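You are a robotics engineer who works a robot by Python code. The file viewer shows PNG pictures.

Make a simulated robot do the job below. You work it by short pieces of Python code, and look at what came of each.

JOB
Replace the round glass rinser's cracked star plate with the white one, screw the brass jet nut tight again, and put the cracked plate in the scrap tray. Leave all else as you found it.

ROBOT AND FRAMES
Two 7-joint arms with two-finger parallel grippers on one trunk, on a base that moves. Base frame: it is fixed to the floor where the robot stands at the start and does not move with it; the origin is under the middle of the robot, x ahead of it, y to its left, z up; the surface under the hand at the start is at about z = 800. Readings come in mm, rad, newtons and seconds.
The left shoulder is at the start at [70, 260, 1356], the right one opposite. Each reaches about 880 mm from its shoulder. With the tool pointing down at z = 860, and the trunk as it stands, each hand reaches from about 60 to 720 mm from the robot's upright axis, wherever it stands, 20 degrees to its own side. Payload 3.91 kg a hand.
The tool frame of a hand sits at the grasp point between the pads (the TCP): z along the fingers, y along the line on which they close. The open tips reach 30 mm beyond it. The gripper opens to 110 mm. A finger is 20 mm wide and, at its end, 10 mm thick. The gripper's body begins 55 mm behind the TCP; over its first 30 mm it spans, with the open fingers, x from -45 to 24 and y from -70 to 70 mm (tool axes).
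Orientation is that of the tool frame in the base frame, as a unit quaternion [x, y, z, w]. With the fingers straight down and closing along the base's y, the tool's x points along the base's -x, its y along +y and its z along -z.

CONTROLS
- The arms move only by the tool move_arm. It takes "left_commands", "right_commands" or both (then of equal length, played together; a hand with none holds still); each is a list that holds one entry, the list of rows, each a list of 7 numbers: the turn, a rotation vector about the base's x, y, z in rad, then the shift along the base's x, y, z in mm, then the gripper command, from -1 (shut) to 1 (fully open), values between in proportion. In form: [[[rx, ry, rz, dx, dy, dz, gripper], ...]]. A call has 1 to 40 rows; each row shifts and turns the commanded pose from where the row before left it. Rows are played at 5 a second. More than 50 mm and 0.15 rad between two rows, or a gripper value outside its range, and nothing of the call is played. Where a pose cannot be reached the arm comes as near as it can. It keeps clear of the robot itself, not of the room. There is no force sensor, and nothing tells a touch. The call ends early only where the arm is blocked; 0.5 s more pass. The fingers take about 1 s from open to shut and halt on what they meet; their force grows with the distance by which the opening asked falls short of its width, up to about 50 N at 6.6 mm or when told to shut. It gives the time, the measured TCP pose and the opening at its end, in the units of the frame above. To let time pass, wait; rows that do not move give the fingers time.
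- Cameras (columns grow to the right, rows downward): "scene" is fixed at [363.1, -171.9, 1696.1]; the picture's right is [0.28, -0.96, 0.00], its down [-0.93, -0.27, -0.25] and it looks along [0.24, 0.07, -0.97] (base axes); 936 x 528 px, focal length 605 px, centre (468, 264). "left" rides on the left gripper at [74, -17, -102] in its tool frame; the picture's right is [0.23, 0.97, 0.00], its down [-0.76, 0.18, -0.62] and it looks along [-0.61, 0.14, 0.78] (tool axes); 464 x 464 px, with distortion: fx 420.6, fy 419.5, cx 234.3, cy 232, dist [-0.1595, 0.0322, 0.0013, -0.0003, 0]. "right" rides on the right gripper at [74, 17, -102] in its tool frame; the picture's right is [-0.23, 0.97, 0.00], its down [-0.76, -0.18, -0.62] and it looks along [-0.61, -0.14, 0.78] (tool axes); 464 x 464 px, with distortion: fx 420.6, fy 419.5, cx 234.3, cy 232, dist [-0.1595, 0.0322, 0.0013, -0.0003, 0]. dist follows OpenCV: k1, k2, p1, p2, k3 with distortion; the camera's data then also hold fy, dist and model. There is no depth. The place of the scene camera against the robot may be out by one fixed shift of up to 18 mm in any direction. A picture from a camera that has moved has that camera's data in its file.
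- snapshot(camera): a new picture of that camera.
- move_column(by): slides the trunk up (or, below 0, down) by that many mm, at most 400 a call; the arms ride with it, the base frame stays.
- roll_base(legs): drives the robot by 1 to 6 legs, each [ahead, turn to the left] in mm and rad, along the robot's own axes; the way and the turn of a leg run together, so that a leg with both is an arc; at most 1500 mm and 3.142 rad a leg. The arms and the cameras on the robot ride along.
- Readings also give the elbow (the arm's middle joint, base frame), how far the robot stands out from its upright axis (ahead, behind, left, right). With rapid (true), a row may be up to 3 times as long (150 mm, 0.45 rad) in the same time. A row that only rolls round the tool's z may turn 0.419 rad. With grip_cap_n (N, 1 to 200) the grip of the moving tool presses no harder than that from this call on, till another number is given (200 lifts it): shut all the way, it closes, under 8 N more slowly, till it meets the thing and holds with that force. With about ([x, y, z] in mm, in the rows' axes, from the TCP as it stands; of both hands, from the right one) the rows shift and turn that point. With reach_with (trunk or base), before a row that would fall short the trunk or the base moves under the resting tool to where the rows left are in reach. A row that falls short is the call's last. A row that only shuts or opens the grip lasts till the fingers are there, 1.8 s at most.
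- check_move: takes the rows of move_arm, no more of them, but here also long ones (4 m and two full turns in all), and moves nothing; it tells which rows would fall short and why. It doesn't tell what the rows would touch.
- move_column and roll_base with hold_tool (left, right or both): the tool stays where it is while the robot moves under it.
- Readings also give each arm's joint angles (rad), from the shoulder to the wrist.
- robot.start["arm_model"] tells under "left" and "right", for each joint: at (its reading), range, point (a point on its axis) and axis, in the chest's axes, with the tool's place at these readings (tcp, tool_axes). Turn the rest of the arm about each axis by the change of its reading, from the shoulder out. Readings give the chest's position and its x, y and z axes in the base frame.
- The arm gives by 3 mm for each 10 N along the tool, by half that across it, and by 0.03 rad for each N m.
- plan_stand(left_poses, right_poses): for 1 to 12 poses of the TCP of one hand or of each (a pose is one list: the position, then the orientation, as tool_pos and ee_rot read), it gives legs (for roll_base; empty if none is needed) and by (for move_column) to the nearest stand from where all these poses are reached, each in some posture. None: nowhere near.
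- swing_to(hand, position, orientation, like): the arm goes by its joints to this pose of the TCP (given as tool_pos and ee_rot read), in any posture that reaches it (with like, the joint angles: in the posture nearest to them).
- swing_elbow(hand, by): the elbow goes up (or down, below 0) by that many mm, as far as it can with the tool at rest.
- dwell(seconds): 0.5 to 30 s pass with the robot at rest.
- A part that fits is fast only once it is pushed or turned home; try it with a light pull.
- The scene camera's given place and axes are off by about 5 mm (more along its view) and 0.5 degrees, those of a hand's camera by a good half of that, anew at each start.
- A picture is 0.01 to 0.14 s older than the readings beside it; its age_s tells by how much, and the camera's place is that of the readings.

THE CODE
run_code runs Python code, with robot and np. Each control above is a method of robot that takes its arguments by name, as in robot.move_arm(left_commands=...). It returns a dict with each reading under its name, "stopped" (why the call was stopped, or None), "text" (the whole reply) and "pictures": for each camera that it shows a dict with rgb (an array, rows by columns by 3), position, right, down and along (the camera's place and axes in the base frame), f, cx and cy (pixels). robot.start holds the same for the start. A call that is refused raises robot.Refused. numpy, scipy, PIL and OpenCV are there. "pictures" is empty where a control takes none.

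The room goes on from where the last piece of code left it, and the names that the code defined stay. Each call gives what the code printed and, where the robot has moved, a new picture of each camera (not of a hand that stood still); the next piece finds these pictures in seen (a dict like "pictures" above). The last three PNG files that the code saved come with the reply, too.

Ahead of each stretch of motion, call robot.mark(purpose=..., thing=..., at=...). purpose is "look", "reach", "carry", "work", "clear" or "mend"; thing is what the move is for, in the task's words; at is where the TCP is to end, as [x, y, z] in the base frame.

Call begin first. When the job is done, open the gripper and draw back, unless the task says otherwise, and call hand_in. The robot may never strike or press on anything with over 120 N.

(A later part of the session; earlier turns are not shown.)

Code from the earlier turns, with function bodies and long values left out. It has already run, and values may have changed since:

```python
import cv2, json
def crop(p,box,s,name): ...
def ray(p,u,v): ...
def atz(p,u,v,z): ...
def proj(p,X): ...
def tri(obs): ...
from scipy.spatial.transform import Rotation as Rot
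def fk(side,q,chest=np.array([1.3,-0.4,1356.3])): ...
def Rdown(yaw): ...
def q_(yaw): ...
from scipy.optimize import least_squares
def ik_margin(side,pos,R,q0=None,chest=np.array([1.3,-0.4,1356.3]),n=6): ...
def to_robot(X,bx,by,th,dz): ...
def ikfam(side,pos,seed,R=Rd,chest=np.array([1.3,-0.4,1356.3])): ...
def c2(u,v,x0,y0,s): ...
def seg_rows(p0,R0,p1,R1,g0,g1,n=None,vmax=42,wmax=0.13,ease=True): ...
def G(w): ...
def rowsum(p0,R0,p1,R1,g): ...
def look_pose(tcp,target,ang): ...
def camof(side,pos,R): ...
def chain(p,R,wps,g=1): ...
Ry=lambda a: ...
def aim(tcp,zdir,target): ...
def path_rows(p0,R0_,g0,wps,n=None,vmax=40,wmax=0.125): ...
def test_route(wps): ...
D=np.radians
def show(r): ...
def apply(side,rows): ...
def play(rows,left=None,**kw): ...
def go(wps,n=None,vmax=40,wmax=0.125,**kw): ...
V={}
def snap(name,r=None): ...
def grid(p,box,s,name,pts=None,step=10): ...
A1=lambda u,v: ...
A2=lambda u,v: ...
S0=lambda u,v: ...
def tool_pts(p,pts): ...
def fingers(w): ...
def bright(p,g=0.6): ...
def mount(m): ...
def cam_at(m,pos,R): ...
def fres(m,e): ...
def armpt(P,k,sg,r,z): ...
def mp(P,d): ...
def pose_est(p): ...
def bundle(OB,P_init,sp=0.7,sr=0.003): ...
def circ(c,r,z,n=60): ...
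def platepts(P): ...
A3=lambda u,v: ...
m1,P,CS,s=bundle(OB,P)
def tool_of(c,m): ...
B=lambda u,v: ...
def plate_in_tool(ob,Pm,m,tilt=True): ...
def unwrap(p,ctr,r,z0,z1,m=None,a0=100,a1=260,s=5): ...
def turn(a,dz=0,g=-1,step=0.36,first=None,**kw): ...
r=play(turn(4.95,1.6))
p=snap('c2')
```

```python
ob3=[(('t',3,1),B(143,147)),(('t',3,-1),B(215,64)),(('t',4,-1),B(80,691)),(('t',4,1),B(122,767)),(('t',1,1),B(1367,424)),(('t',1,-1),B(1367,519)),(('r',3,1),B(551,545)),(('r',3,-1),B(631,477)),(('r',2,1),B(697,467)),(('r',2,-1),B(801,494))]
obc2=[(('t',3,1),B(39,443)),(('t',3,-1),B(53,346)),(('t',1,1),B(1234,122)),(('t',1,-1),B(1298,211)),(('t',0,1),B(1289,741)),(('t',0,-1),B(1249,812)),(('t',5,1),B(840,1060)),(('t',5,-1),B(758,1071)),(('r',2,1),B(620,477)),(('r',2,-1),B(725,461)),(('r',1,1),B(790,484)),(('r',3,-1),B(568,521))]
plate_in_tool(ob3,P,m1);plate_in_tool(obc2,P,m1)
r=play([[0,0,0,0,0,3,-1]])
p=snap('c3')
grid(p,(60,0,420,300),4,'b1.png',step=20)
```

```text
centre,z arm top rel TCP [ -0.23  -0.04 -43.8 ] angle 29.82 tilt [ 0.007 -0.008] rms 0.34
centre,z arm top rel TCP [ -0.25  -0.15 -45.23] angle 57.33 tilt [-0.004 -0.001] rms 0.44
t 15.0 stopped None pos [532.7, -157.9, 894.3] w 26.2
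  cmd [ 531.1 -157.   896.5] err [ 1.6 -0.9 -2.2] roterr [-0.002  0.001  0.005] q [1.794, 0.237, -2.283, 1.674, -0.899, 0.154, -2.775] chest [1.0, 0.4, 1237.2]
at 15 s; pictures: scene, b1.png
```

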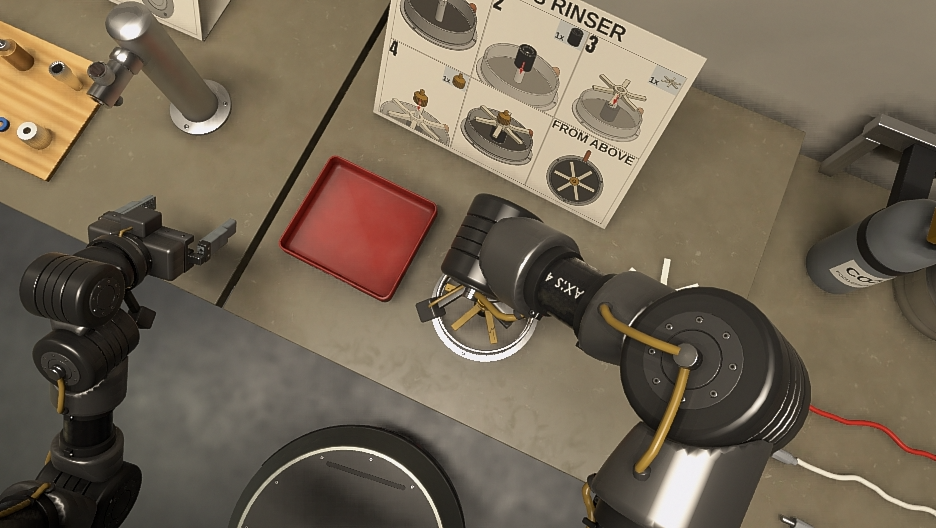

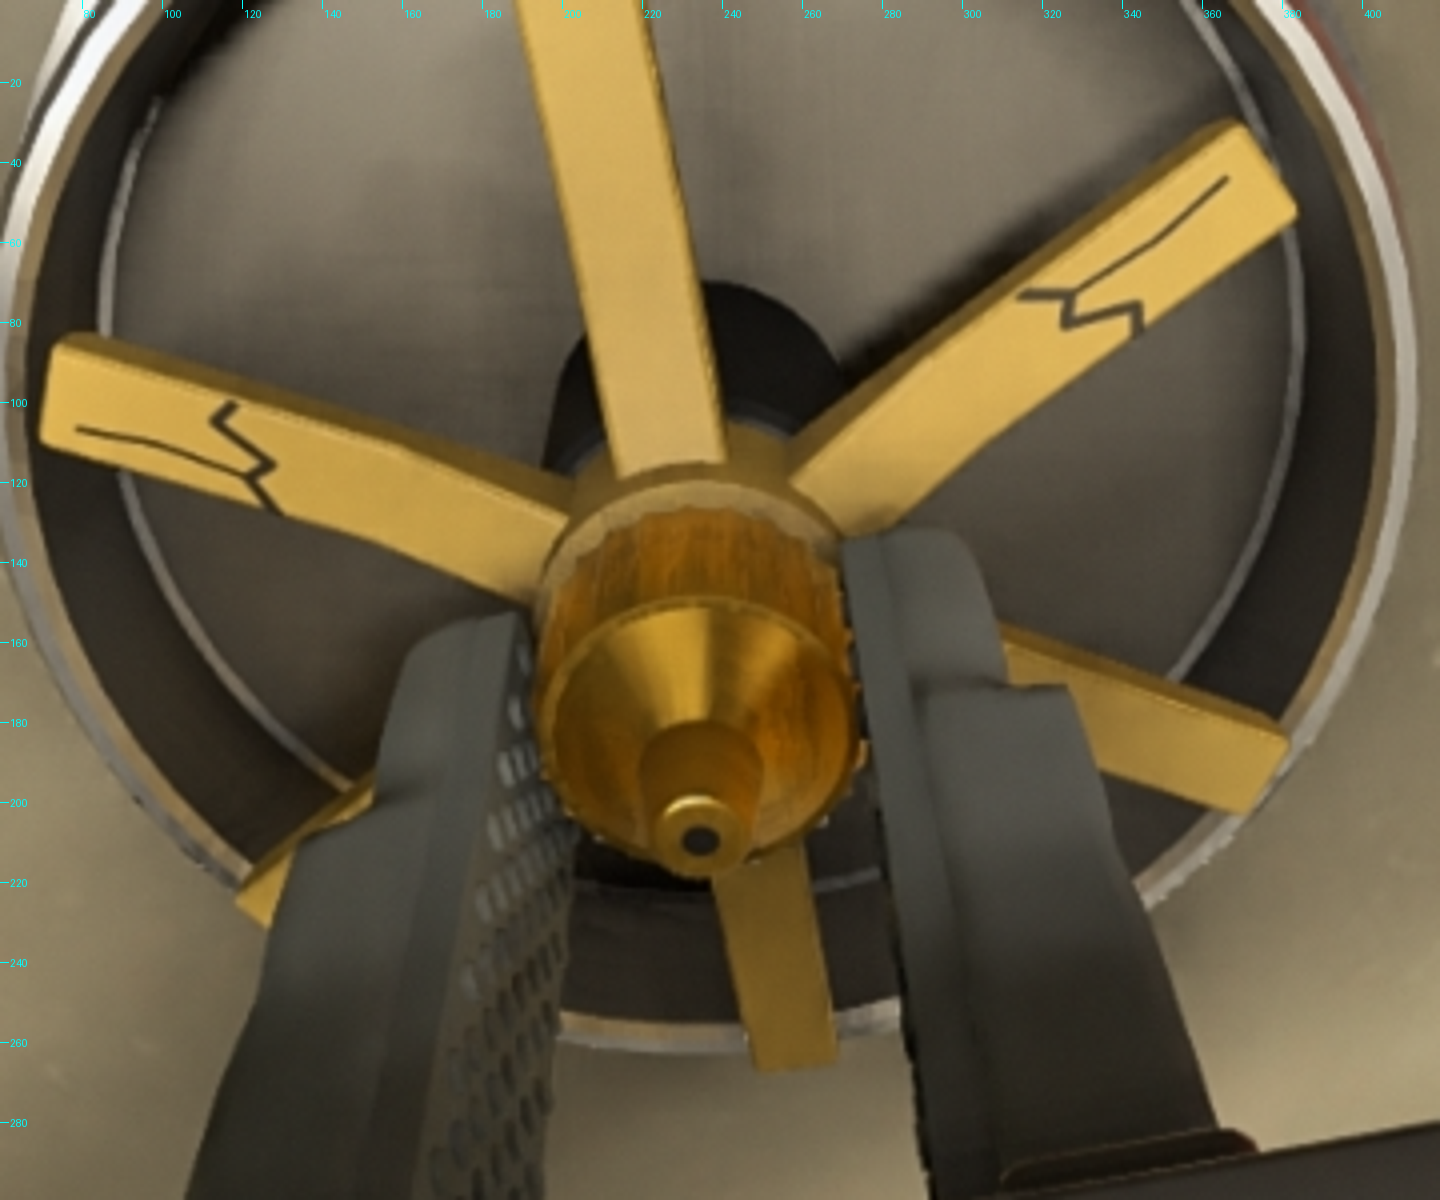

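```python
def rewind(a,dz0=0,dxy=(0,0),w=36):
    n=int(np.ceil(abs(a)/0.41))
    return [[0,0,0,0,0,dz0,-1]]*(1 if dz0 else 0)+[[0,0,0,0,0,0,G(w)]]+[[0,0,a/n,dxy[0]/n,dxy[1]/n,0,G(w)]]*n
r=play(rewind(-5.75,dz0=-3.4)+[[0,0,0,0,0,0,-1]])
p=snap('d0')
r=play(turn(5.8,1.4+2.2))
p=snap('d1')
grid(V['d0'],(60,0,420,300),4,'b0.png',step=20)
grid(p,(60,0,420,300),4,'b1.png',step=20)
```

```text
t 19.6 stopped None pos [531.9, -158.1, 895.4] w 26.4
  cmd [ 531.1 -157.   893.1] err [ 0.8 -1.1  2.3] roterr [-0.002 -0.    -0.002] q [1.578, 0.346, -1.868, 1.613, -1.276, -0.005, 2.838] chest [0.7, 0.8, 1237.1]
t 23.8 stopped None pos [531.5, -158.5, 896.3] w 26.1
  cmd [ 531.1 -157.   896.7] err [ 0.4 -1.5 -0.4] roterr [0.    0.002 0.002] q [1.799, 0.239, -2.283, 1.674, -0.901, 0.161, -2.824] chest [-0.3, 0.7, 1236.5]
at 24 s; pictures: scene, b0.png, b1.png
```

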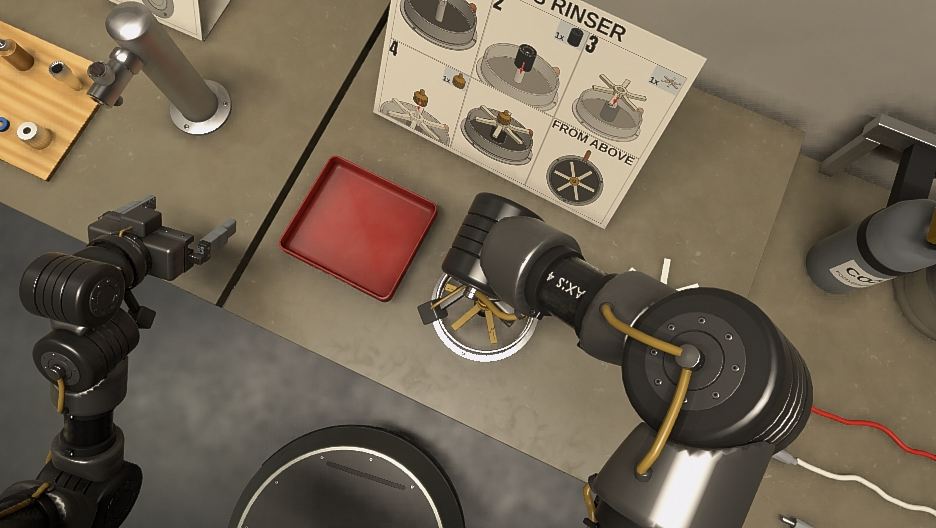

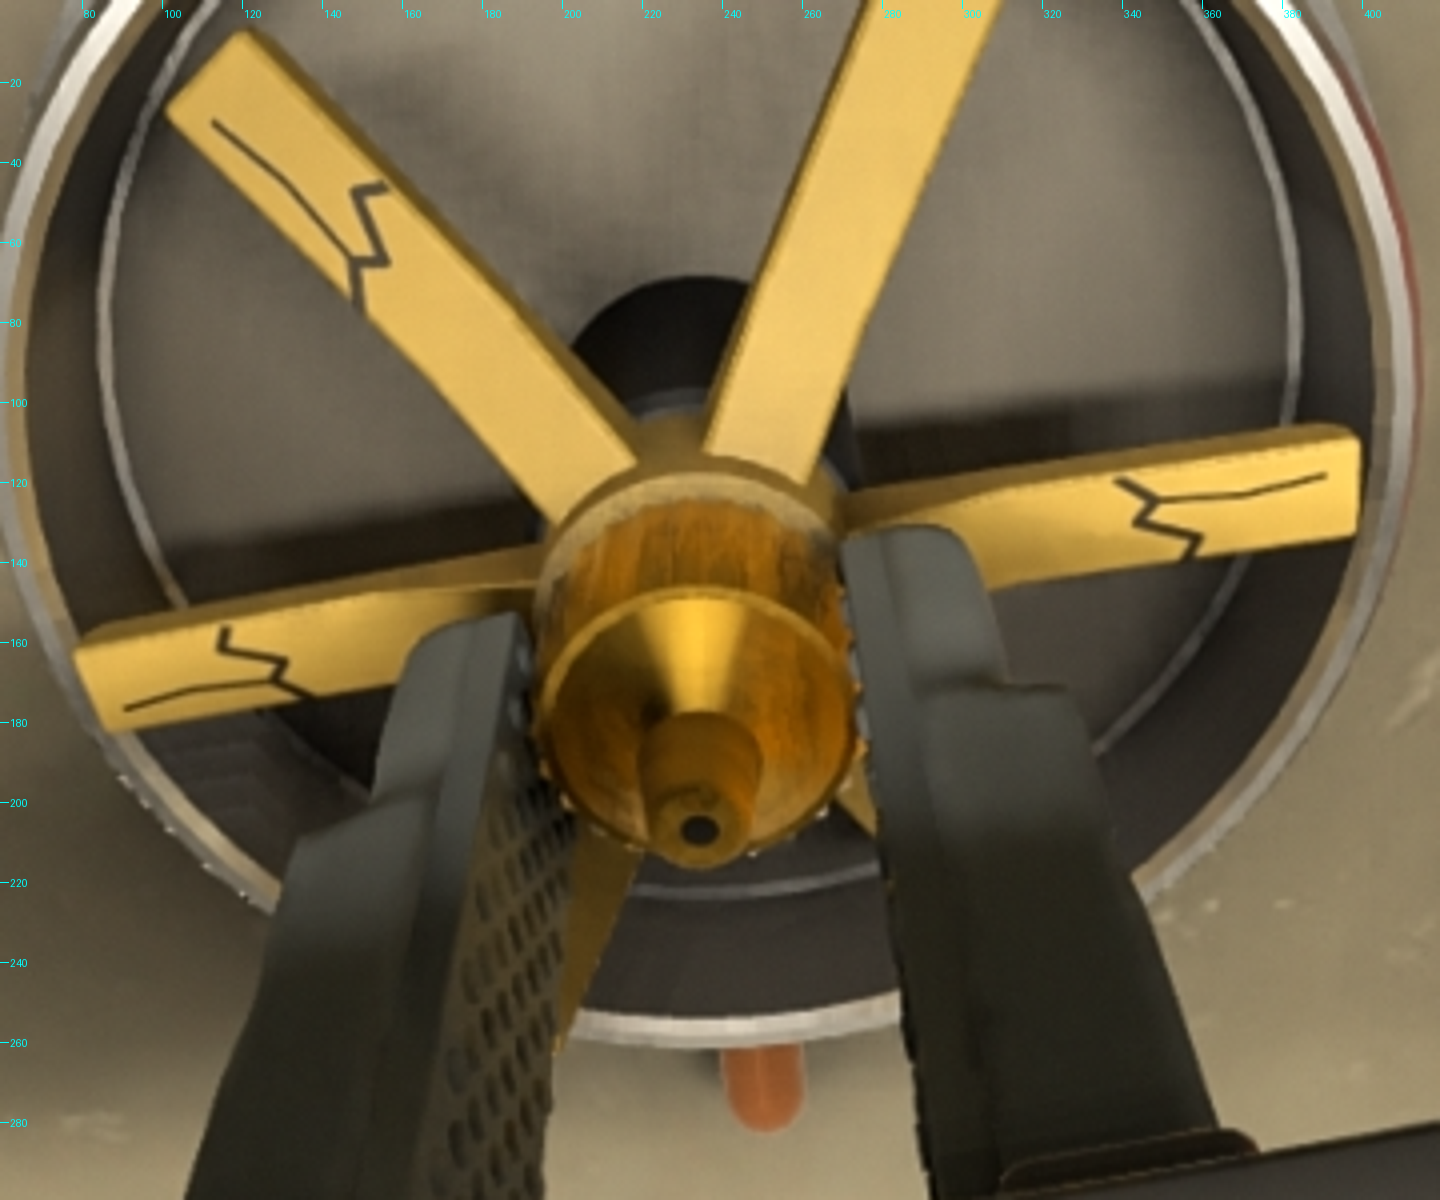

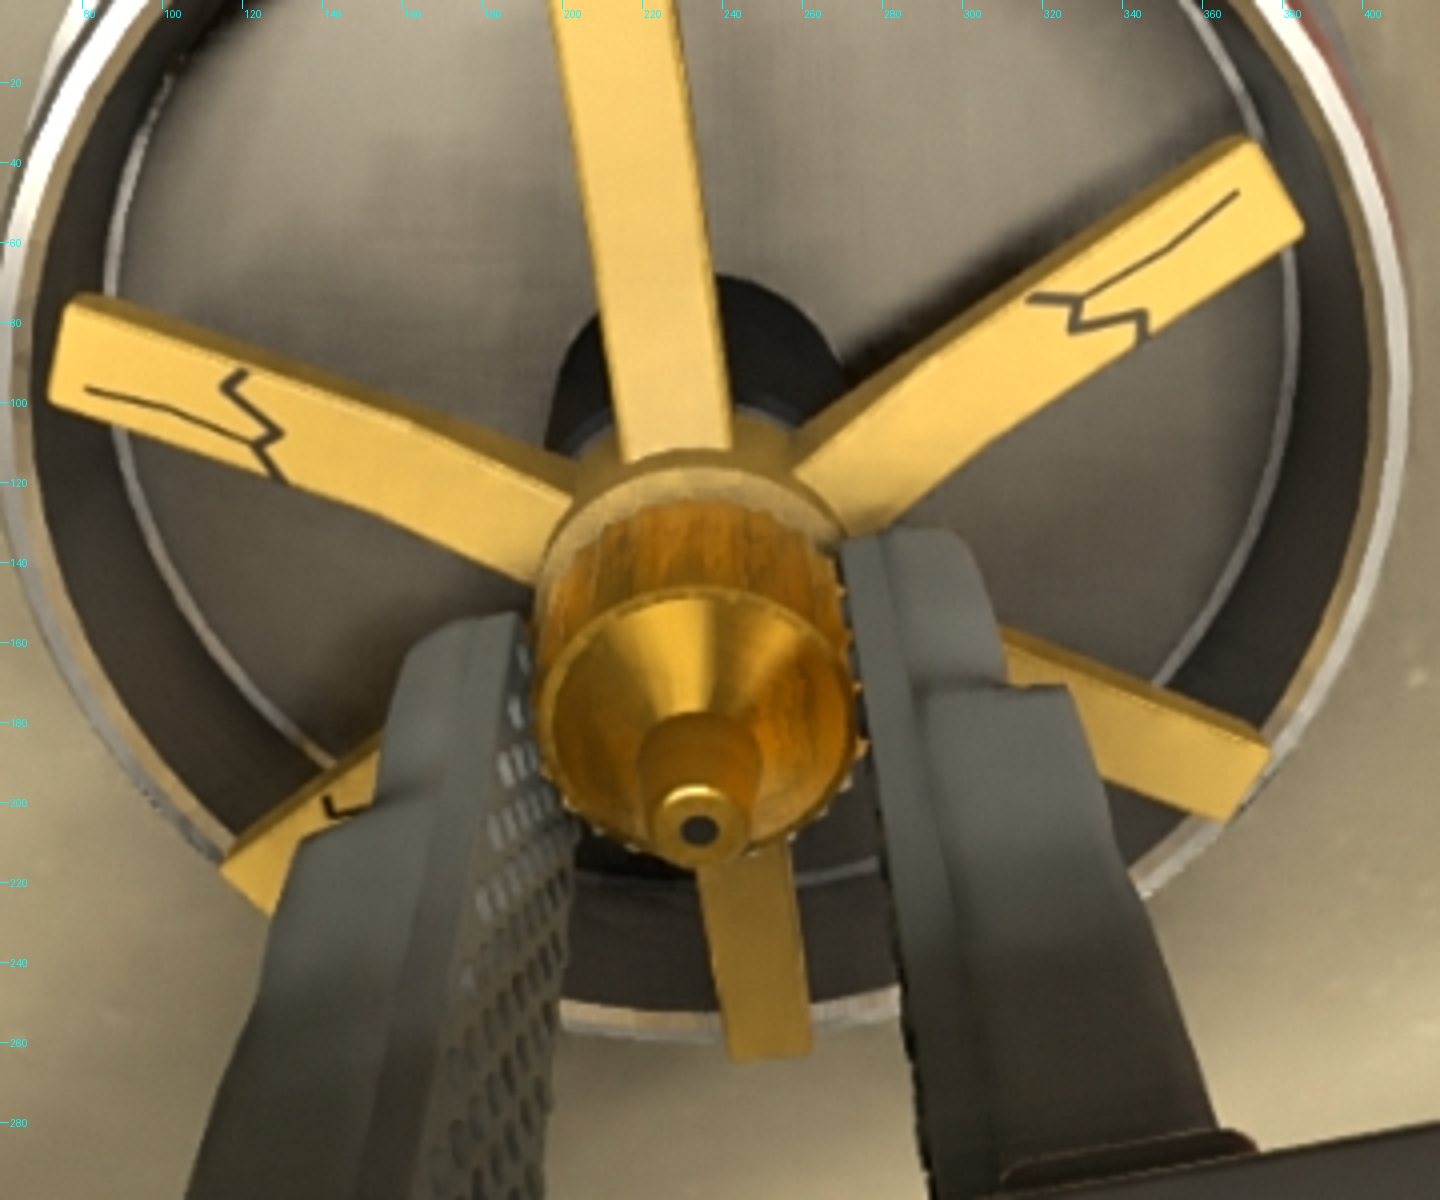

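```python
obd0=[(('t',3,1),B(166,110)),(('t',3,-1),B(243,33)),(('t',4,-1),B(74,652)),(('t',4,1),B(108,732)),(('t',1,1),B(1359,440)),(('t',1,-1),B(1356,534)),(('r',3,1),B(554,526)),(('r',3,-1),B(637,462)),(('r',2,1),B(703,454)),(('r',2,-1),B(805,485))]
obd1=[(('t',3,1),B(48,400)),(('t',3,-1),B(67,304)),(('t',1,1),B(1251,141)),(('t',1,-1),B(1305,231)),(('t',0,1),B(1270,749)),(('t',0,-1),B(1226,821)),(('t',5,1),B(812,1054)),(('t',5,-1),B(731,1062)),(('r',2,1),B(626,462)),(('r',2,-1),B(731,450)),(('r',1,1),B(794,475)),(('r',3,-1),B(573,501))]
plate_in_tool(obd0,P,m1);plate_in_tool(obd1,P,m1)
```

```text
centre,z arm top rel TCP [ -0.62  -0.16 -45.83] angle 27.07 tilt [ 0.002 -0.005] rms 0.31
centre,z arm top rel TCP [ -0.61  -0.14 -47.14] angle 54.45 tilt [-0.006 -0.004] rms 0.35
at 24 s; pictures: none, as the robot has not moved
```

```python
r=play(rewind(-5.8,dz0=-2.4)+[[0,0,0,0,0,0,-1]])
p=snap('e0')
r=play(turn(5.8,1.4+3.0))
p=snap('e1')
grid(V['e0'],(60,0,420,300),4,'b0.png',step=20)
grid(p,(60,0,420,300),4,'b1.png',step=20)
```

```text
t 28.8 stopped None pos [531.7, -156.8, 895.1] w 26.1
  cmd [ 531.1 -157.   894.3] err [0.6 0.2 0.8] roterr [-0.002  0.004  0.   ] q [1.593, 0.34, -1.894, 1.611, -1.257, 0.012, 2.84] chest [-0.3, 0.9, 1236.9]
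t 32.8 stopped None pos [534.0, -158.6, 896.1] w 26.1
  cmd [ 531.1 -157.   898.7] err [ 2.9 -1.6 -2.6] roterr [-0.003  0.005  0.004] q [1.805, 0.236, -2.286, 1.677, -0.895, 0.162, -2.819] chest [1.5, -1.3, 1236.0]
at 33 s; pictures: scene, b0.png, b1.png
```

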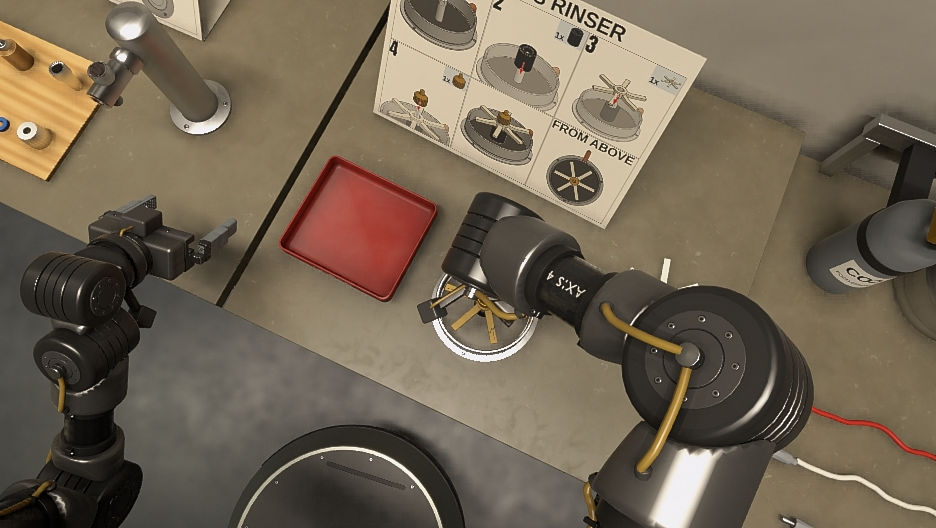

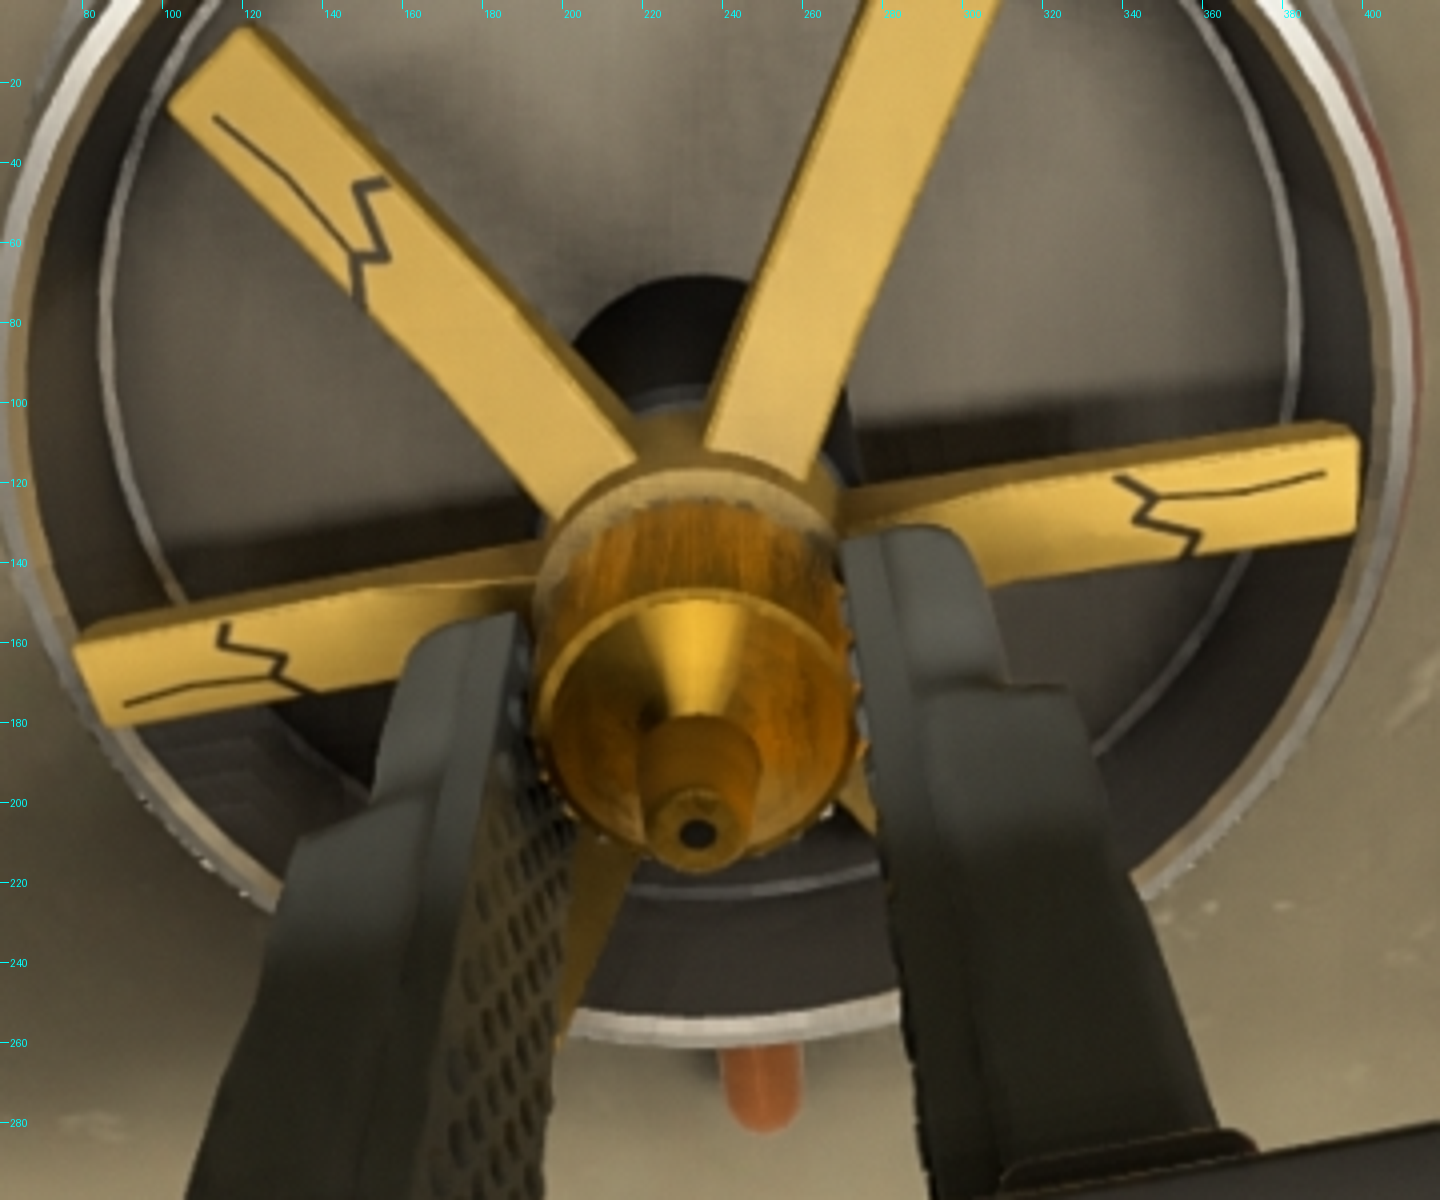

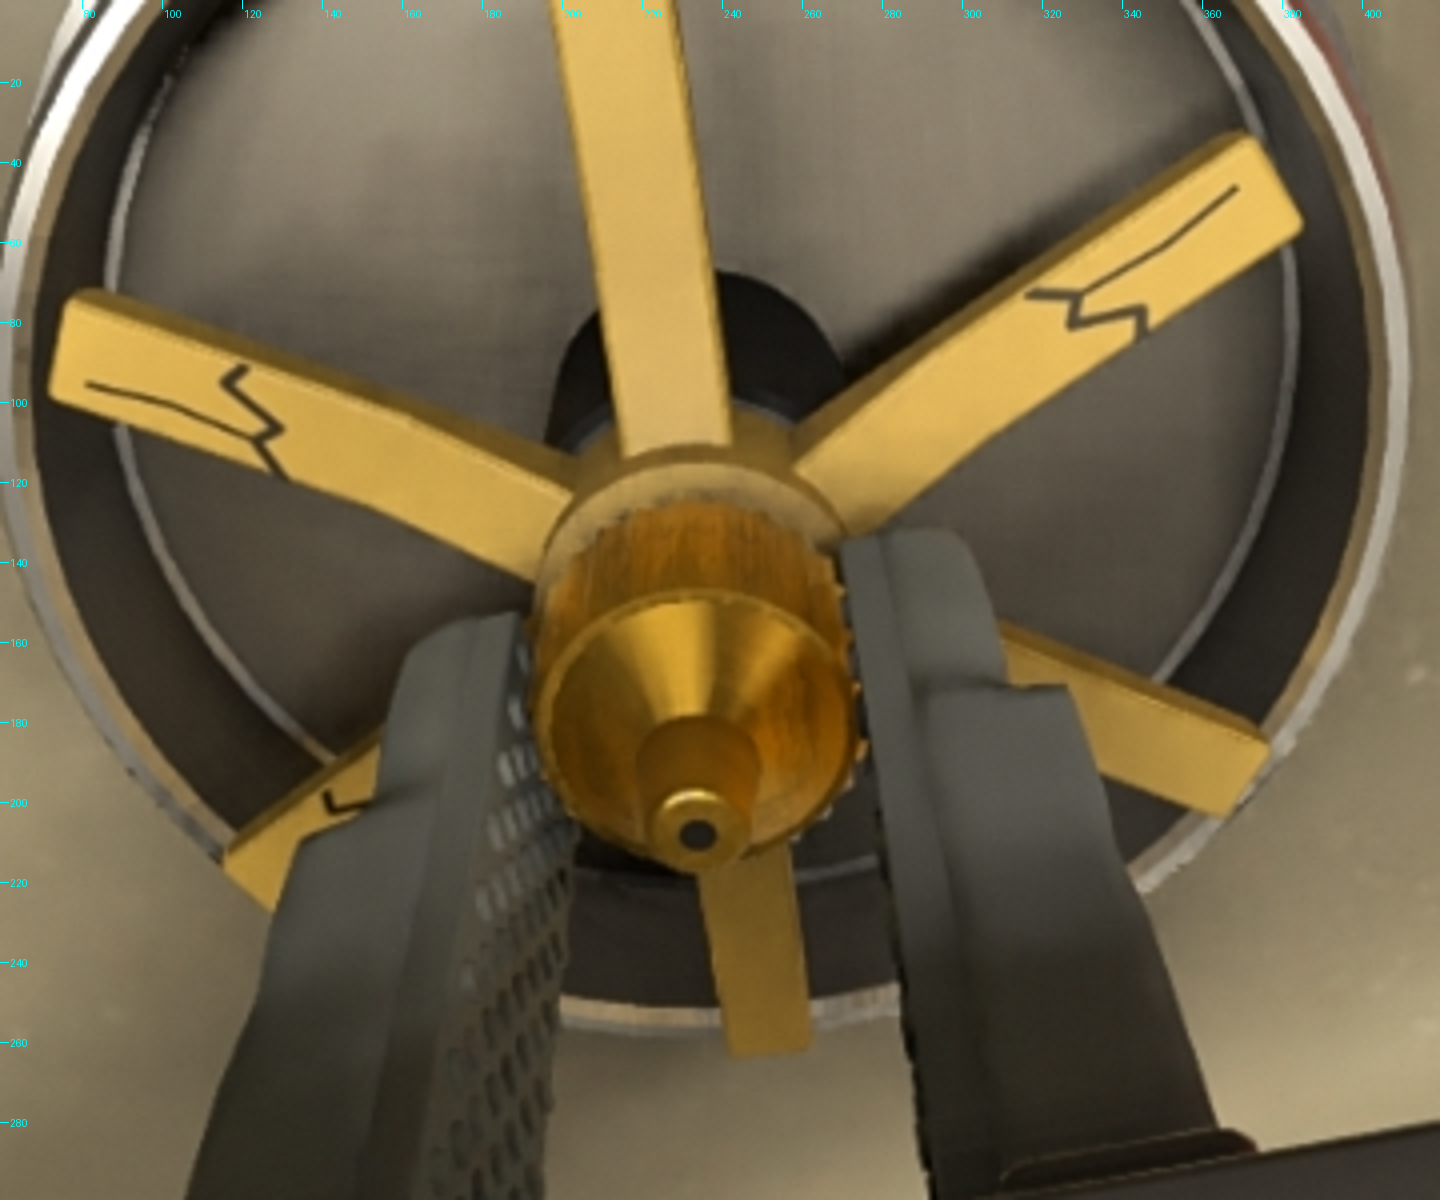

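```python
obe0=[(('t',3,1),B(167,105)),(('t',3,-1),B(244,29)),(('t',4,-1),B(74,648)),(('t',4,1),B(108,728)),(('t',1,1),B(1359,438)),(('t',1,-1),B(1356,532)),(('r',3,1),B(554,522)),(('r',3,-1),B(636,458)),(('r',2,1),B(703,449)),(('r',2,-1),B(805,481))]
obe1=[(('t',3,1),B(49,397)),(('t',3,-1),B(68,300)),(('t',1,1),B(1250,137)),(('t',1,-1),B(1304,227)),(('t',0,1),B(1269,745)),(('t',0,-1),B(1225,817)),(('t',5,1),B(811,1050)),(('t',5,-1),B(731,1058)),(('r',2,1),B(626,457)),(('r',2,-1),B(731,445)),(('r',1,1),B(793,470)),(('r',3,-1),B(573,496))]
ze0=plate_in_tool(obe0,P,m1);ze1=plate_in_tool(obe1,P,m1)
c=cam_at(m1,[0,0,0],Rdown(0))
def tipz(uv,xy):
    o,d=ray(c,*uv); t=((xy[0]-o[0])*d[0]+(xy[1]-o[1])*d[1])/(d[0]**2+d[1]**2); return (o+t*d)
for nm,ob,uv in [('b3',ob3,(700,839)),('c2',obc2,(701,840)),('d0',obd0,(700,828)),('d1',obd1,(700,829)),('e0',obe0,(698,832)),('e1',obe1,(698,833))]:
    z=plate_in_tool(ob,P,m1); t=tipz(B(*uv),z[:2]); print(nm,'tip above arms',(t[2]-z[2]).round(2),t.round(2))
```

```text
centre,z arm top rel TCP [ -0.88  -0.13 -46.02] angle 27.04 tilt [ 0.004 -0.011] rms 0.27
centre,z arm top rel TCP [ -0.85  -0.11 -47.6 ] angle 54.45 tilt [-0.007 -0.005] rms 0.32
centre,z arm top rel TCP [ -0.23  -0.04 -43.8 ] angle 29.82 tilt [ 0.007 -0.008] rms 0.34
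b3 tip above arms 38.93 [-0.28 -0.24 -4.88]
centre,z arm top rel TCP [ -0.25  -0.15 -45.23] angle 57.33 tilt [-0.004 -0.001] rms 0.44
c2 tip above arms 40.47 [-0.25 -0.17 -4.76]
centre,z arm top rel TCP [ -0.62  -0.16 -45.83] angle 27.07 tilt [ 0.002 -0.005] rms 0.31
d0 tip above arms 40.02 [-0.62 -0.16 -5.81]
centre,z arm top rel TCP [ -0.61  -0.14 -47.14] angle 54.45 tilt [-0.006 -0.004] rms 0.35
d1 tip above arms 41.45 [-0.62 -0.16 -5.69]
centre,z arm top rel TCP [ -0.88  -0.13 -46.02] angle 27.04 tilt [ 0.004 -0.011] rms 0.27
e0 tip above arms 41.08 [-0.9  -0.25 -4.93]
centre,z arm top rel TCP [ -0.85  -0.11 -47.6 ] angle 54.45 tilt [-0.007 -0.005] rms 0.32
e1 tip above arms 42.76 [-0.88 -0.25 -4.83]
at 33 s; pictures: none, as the robot has not moved
```

```python
r=play(rewind(-5.8,dz0=-3.0,dxy=(-0.5,0))+[[0,0,0,0,0,0,-1]])
p=snap('f0')
r=play(turn(5.8,1.4+3.0))
p=snap('f1')
grid(V['f0'],(60,0,420,300),4,'b0.png',step=20)
grid(p,(60,0,420,300),4,'b1.png',step=20)
```

```text
t 37.2 stopped None pos [532.0, -157.6, 897.3] w 26.4
  cmd [ 530.6 -157.   895.7] err [ 1.4 -0.6  1.6] roterr [-0.002  0.002  0.002] q [1.592, 0.344, -1.883, 1.618, -1.265, 0.005, 2.84] chest [1.2, 0.4, 1236.8]
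t 41.2 stopped None pos [531.9, -157.8, 897.9] w 26.2
  cmd [ 530.6 -157.   900.1] err [ 1.3 -0.8 -2.2] roterr [-0.003  0.003  0.007] q [1.803, 0.237, -2.281, 1.677, -0.904, 0.162, -2.822] chest [1.7, 0.3, 1236.7]
at 41 s; pictures: scene, b0.png, b1.png
```

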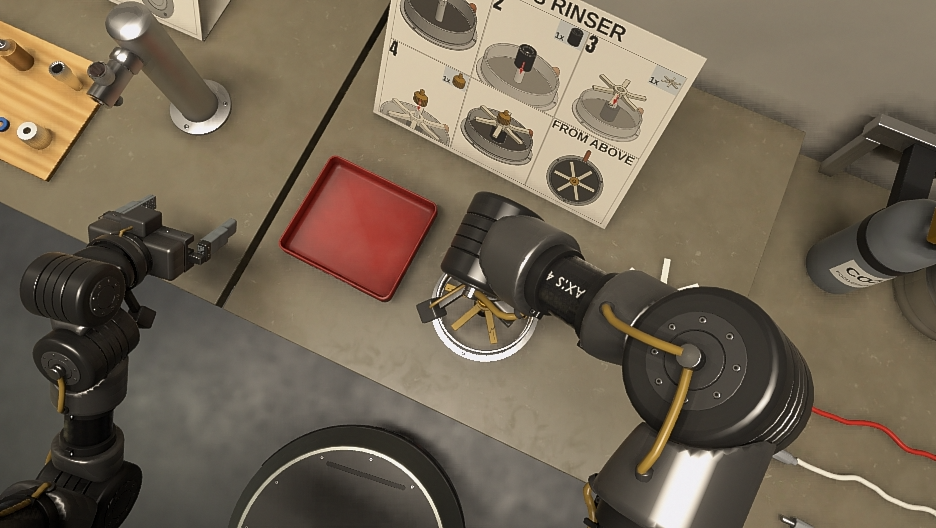

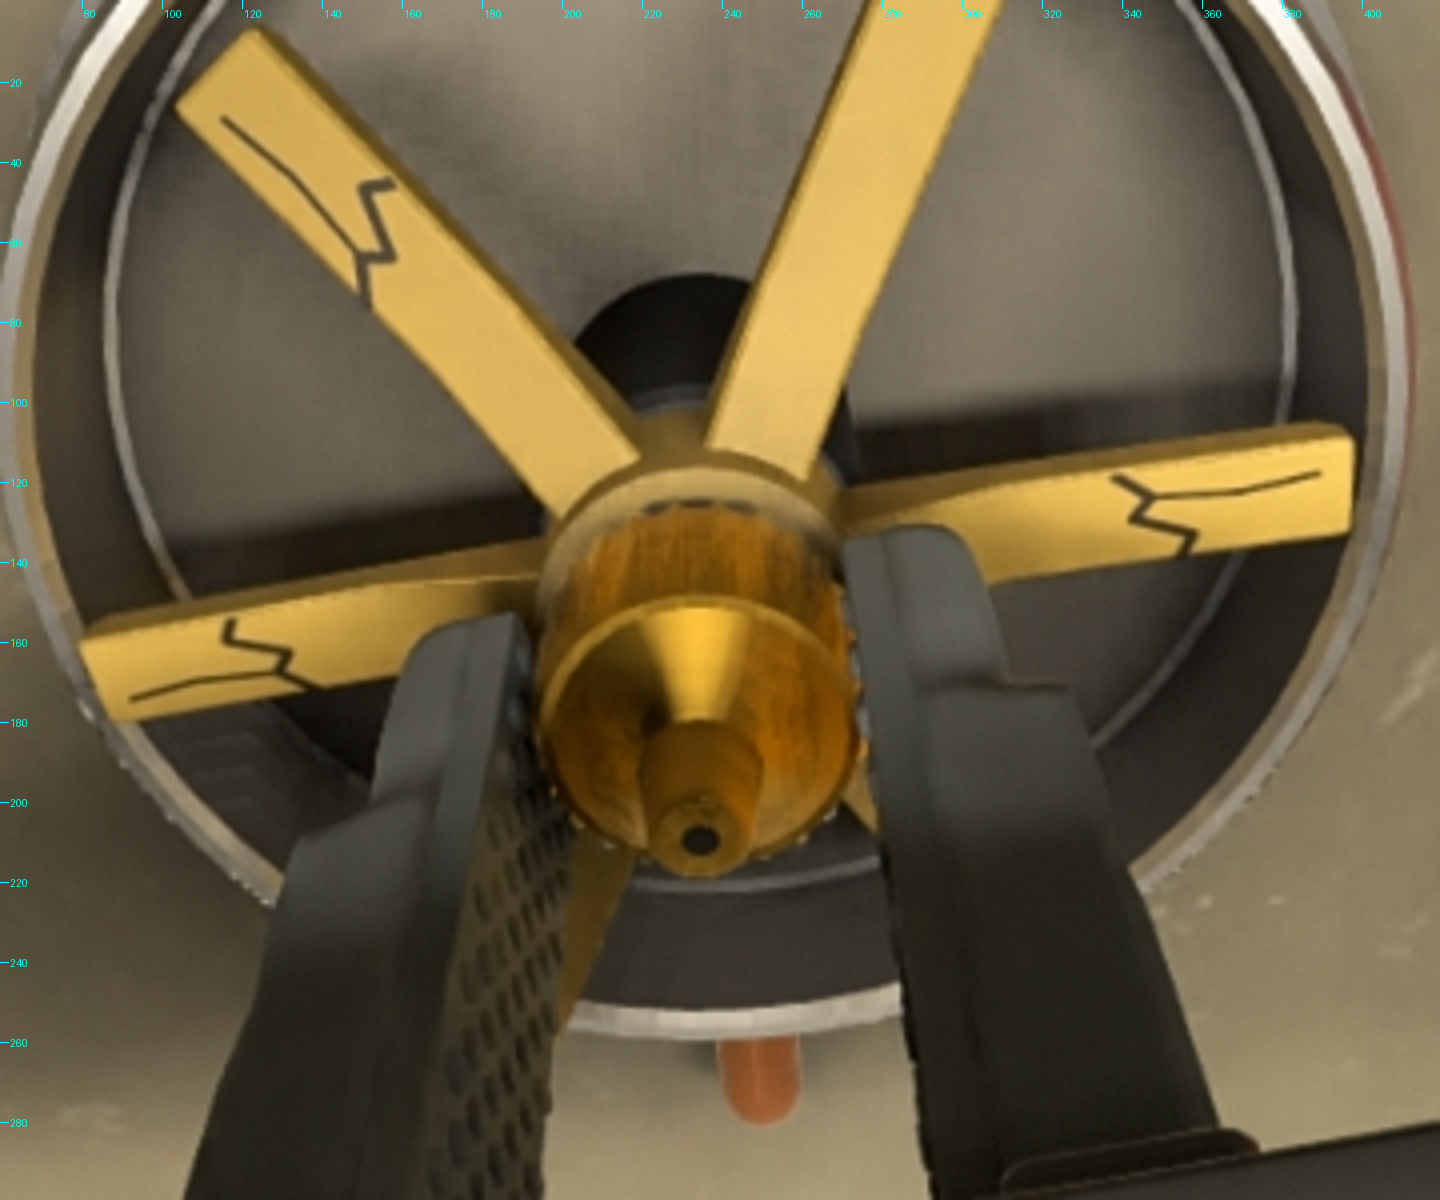

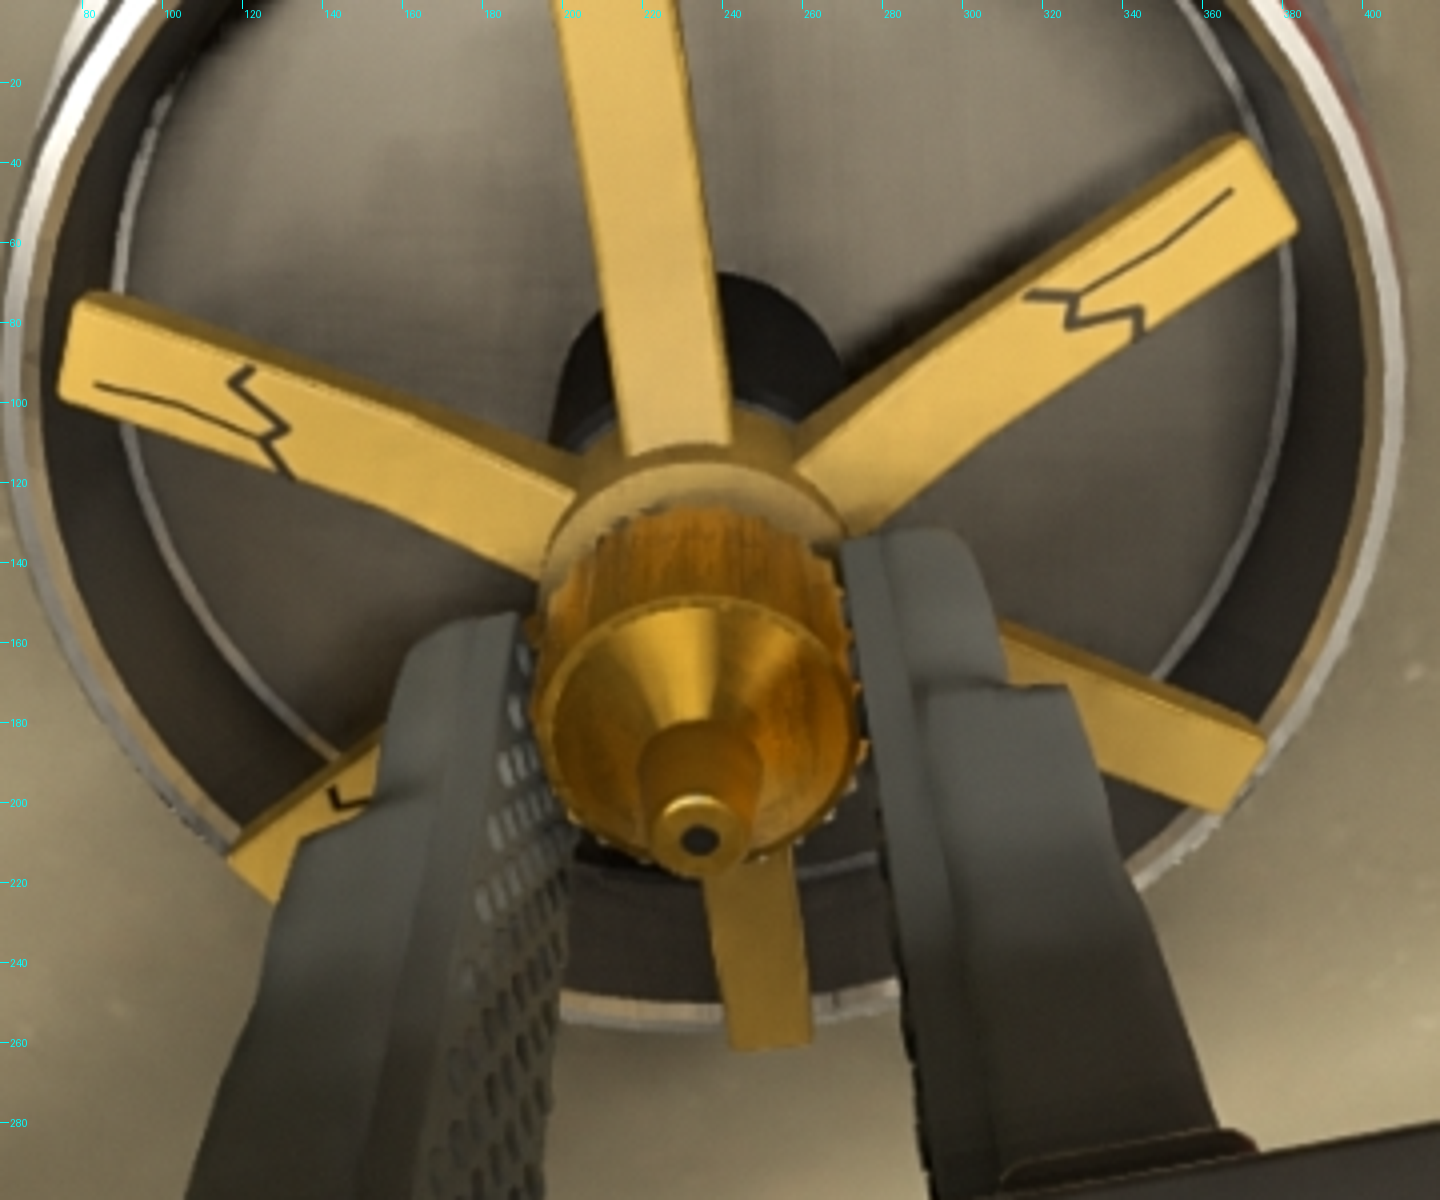

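```python
from scipy.ndimage import map_coordinates, gaussian_filter
Rt_,HW=P[4],P[5]
def edge_model():
    pts=[];nrm=[]
    for k in range(6):
        a=k*np.pi/3;u=np.array([np.cos(a),np.sin(a),0]);v=np.array([-u[1],u[0],0])
        for sg in (1,-1):
            for r_ in np.arange(33,61,2.0): pts.append(r_*u+sg*HW*v);nrm.append(sg*v)
        for t in np.linspace(-3.2,3.2,7): pts.append(Rt_*u+t*v);nrm.append(u)
    return np.array(pts),np.array(nrm)
EP,EN=edge_model()
def ptrans(z,Q): return (Rot.from_rotvec([z[4],z[5],0])*Rot.from_euler('z',z[3])).apply(Q)+z[:3]
def finger_mask(w):
    c=cam_at(m1,[0,0,0],Rot.identity()); M=np.zeros((464,464),np.uint8)
    for s_ in (-1,1):
        for zs,th in (((30.5,8),11.5),((10,-40),19)):
            q=proj(c,[[x,s_*(w/2+y),z] for x in(-11,11) for y in(-0.5,th) for z in zs])
            cv2.fillConvexPoly(M,cv2.convexHull(q.astype(np.int32)),1)
    cv2.fillConvexPoly(M,np.array([[0,340],[464,268],[464,464],[0,464]]),1)
    return cv2.dilate(M,np.ones((5,5),np.uint8))
def fit_plate(p,z0,c=None,tilt=1.0,rng=(6,4,2.5,2),extra=None,name=None,ch=None):
    c=c or cam_at(m1,[0,0,0],Rdown(0)); I=p['rgb'].astype(float); I=gaussian_filter(I[...,0]*0.6+I[...,1]*0.4,0.6)
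    M=finger_mask(p['w']); z=np.array(z0,float)
    if extra is not None: M=M|extra
    for R_ in rng:
        uv=proj(c,ptrans(z,EP)); n=proj(c,ptrans(z,EP+0.5*EN))-uv
        tg=proj(c,ptrans(z,EP+0.5*np.cross(EN,[0,0,1])))-uv; tg/=np.linalg.norm(tg,axis=1)[:,None]
        n=n-tg*(n*tg).sum(1)[:,None]; n/=np.linalg.norm(n,axis=1)[:,None]
        ok=(uv>4).all(1)&(uv<459).all(1); ii=np.clip(uv.round().astype(int),0,463); ok&=M[ii[:,1],ii[:,0]]==0
        t=np.arange(-R_,R_+.01,0.1); S_=uv[:,None]+t[None,:,None]*n[:,None]
        f=lambda d:map_coordinates(I,[S_[...,1]+d*n[:,1:2],S_[...,0]+d*n[:,0:1]],order=3,mode='nearest')
        g=f(-0.5)-f(0.5); j=g.argmax(1); ok&=(g.max(1)>8)&(j>0)&(j<len(t)-1)
        tgt=S_[np.arange(len(uv)),j]
        s=least_squares(lambda z:np.r_[((proj(c,ptrans(z,EP[ok]))-tgt[ok])*n[ok]).sum(1),z[4:6]*tilt],z,loss='soft_l1',f_scale=0.3,x_scale=[1,1,1,.02,.02,.02]); z=s.x
    print('fit',z[:3].round(2),'ang',np.degrees(z[3]).round(2),'tilt',z[4:].round(3),'n',ok.sum(),'med',np.median(np.abs(s.fun)).round(2))
    if name: grid(p,(30,0,440,330),3,name,tgt[ok],step=20)
    return z
def nut_hole(p,guess=(234.5,209)):
    I=gaussian_filter(p['rgb'][...,0].astype(float),0.7); u,v=np.round(guess).astype(int)
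    sub=gaussian_filter(I,2)[v-6:v+7,u-6:u+7]; j=np.unravel_index(sub.argmin(),sub.shape); v+=j[0]-6;u+=j[1]-6
    yy,xx=np.mgrid[v-7:v+8,u-7:u+8]; sub=I[v-7:v+8,u-7:u+8]; rr=np.hypot(yy-v,xx-u)
    hi=np.median(sub[(rr>5.5)&(rr<7)]);lo=sub.min(); w=np.clip((hi-sub)/(hi-lo)-0.3,0,0.4)*(rr<6.5)
    return (xx*w).sum()/w.sum(),(yy*w).sum()/w.sum()
def nut_height(nm,ang,z=-47):
    zz=fit_plate(V[nm],[-0.4,0,z,D(ang),0,0],tilt=1e4); uv=nut_hole(V[nm]); t=tipz(uv,zz[:2]); print('  ',nm,'tip above arms',(t[2]-zz[2]).round(2),'hole',np.round(uv,2)); return zz
for nm,ang,z in [('b3',29.8,-43.8),('c2',57.3,-45),('d0',27,-46),('d1',54.4,-47),('e0',27,-46),('e1',54.4,-47.6),('f0',27,-47),('f1',54.4,-48.5)]: nut_height(nm,ang,z)
fit_plate(V['f1'],[-0.4,0,-48,D(54.4),0,0],name='b1.png')
```

```text
fit [ -0.55   0.01 -43.41] ang 29.78 tilt [ 0. -0.] n 134 med 0.39
   b3 tip above arms 39.05 hole [234.62 209.37]
fit [ -0.62   0.02 -44.58] ang 57.33 tilt [-0. -0.] n 130 med 0.42
   c2 tip above arms 40.62 hole [234.67 209.97]
fit [ -1.01  -0.03 -45.34] ang 27.12 tilt [-0. -0.] n 131 med 0.38
   d0 tip above arms 40.43 hole [234.39 207.12]
fit [ -0.94  -0.   -46.79] ang 54.57 tilt [ 0. -0.] n 126 med 0.4
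   d1 tip above arms 41.92 hole [234.39 207.36]
fit [ -1.21  -0.04 -45.76] ang 26.98 tilt [-0. -0.] n 129 med 0.32
   e0 tip above arms 41.6 hole [233.95 208.04]
fit [ -1.22   0.03 -47.18] ang 54.53 tilt [ 0. -0.] n 126 med 0.4
   e1 tip above arms 43.3 hole [233.99 208.51]
fit [ -0.63  -0.04 -47.35] ang 26.83 tilt [-0. -0.] n 131 med 0.31
   f0 tip above arms 43.2 hole [234.66 209.6 ]
fit [ -0.58   0.05 -48.84] ang 54.57 tilt [-0. -0.] n 122 med 0.39
   f1 tip above arms 44.77 hole [234.51 209.83]
fit [ -0.59   0.06 -48.65] ang 54.57 tilt [-0.003 -0.01 ] n 121 med 0.35
at 41 s; pictures: b1.png
```

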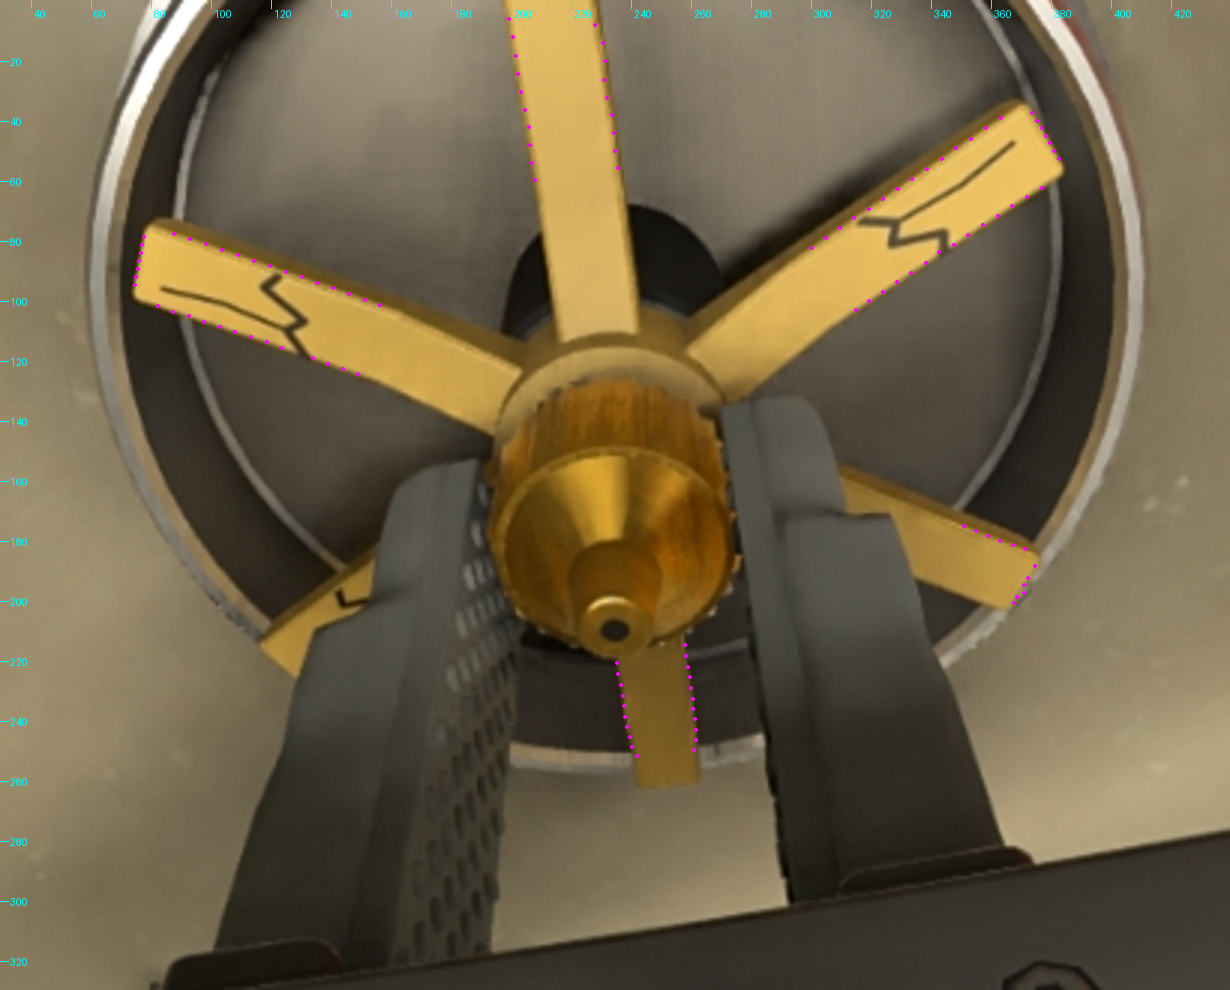

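```python
r=play(rewind(-5.8,dz0=-3.0)+[[0,0,0,0,0,0,-1]])
p=snap('g0')
r=play(turn(5.8,1.4+3.0))
p=snap('g1')
nut_height('g0',27,-48.8);nut_height('g1',54.5,-51)
grid(p,(60,0,420,300),4,'b1.png',step=20)
```

```text
t 46.0 stopped None pos [532.3, -157.3, 898.3] w 26.4
  cmd [ 530.6 -157.   897.1] err [ 1.7 -0.3  1.2] roterr [-0.004  0.002  0.002] q [1.616, 0.337, -1.915, 1.625, -1.244, 0.026, 2.852] chest [0.4, -1.4, 1235.3]
t 50.0 stopped None pos [531.2, -157.0, 903.4] w 26.3
  cmd [ 530.6 -157.   901.5] err [0.6 0.  1.9] roterr [0.002 0.001 0.007] q [1.815, 0.243, -2.278, 1.686, -0.902, 0.169, -2.82] chest [-0.3, -0.1, 1236.6]
fit [ -0.95   0.02 -49.34] ang 26.82 tilt [ 0. -0.] n 129 med 0.31
   g0 tip above arms 44.52 hole [234.18 207.44]
fit [ -0.18  -0.69 -54.56] ang 54.49 tilt [-0. -0.] n 119 med 0.36
   g1 tip above arms 48.95 hole [234.79 208.37]
at 50 s; pictures: scene, right, b1.png
```

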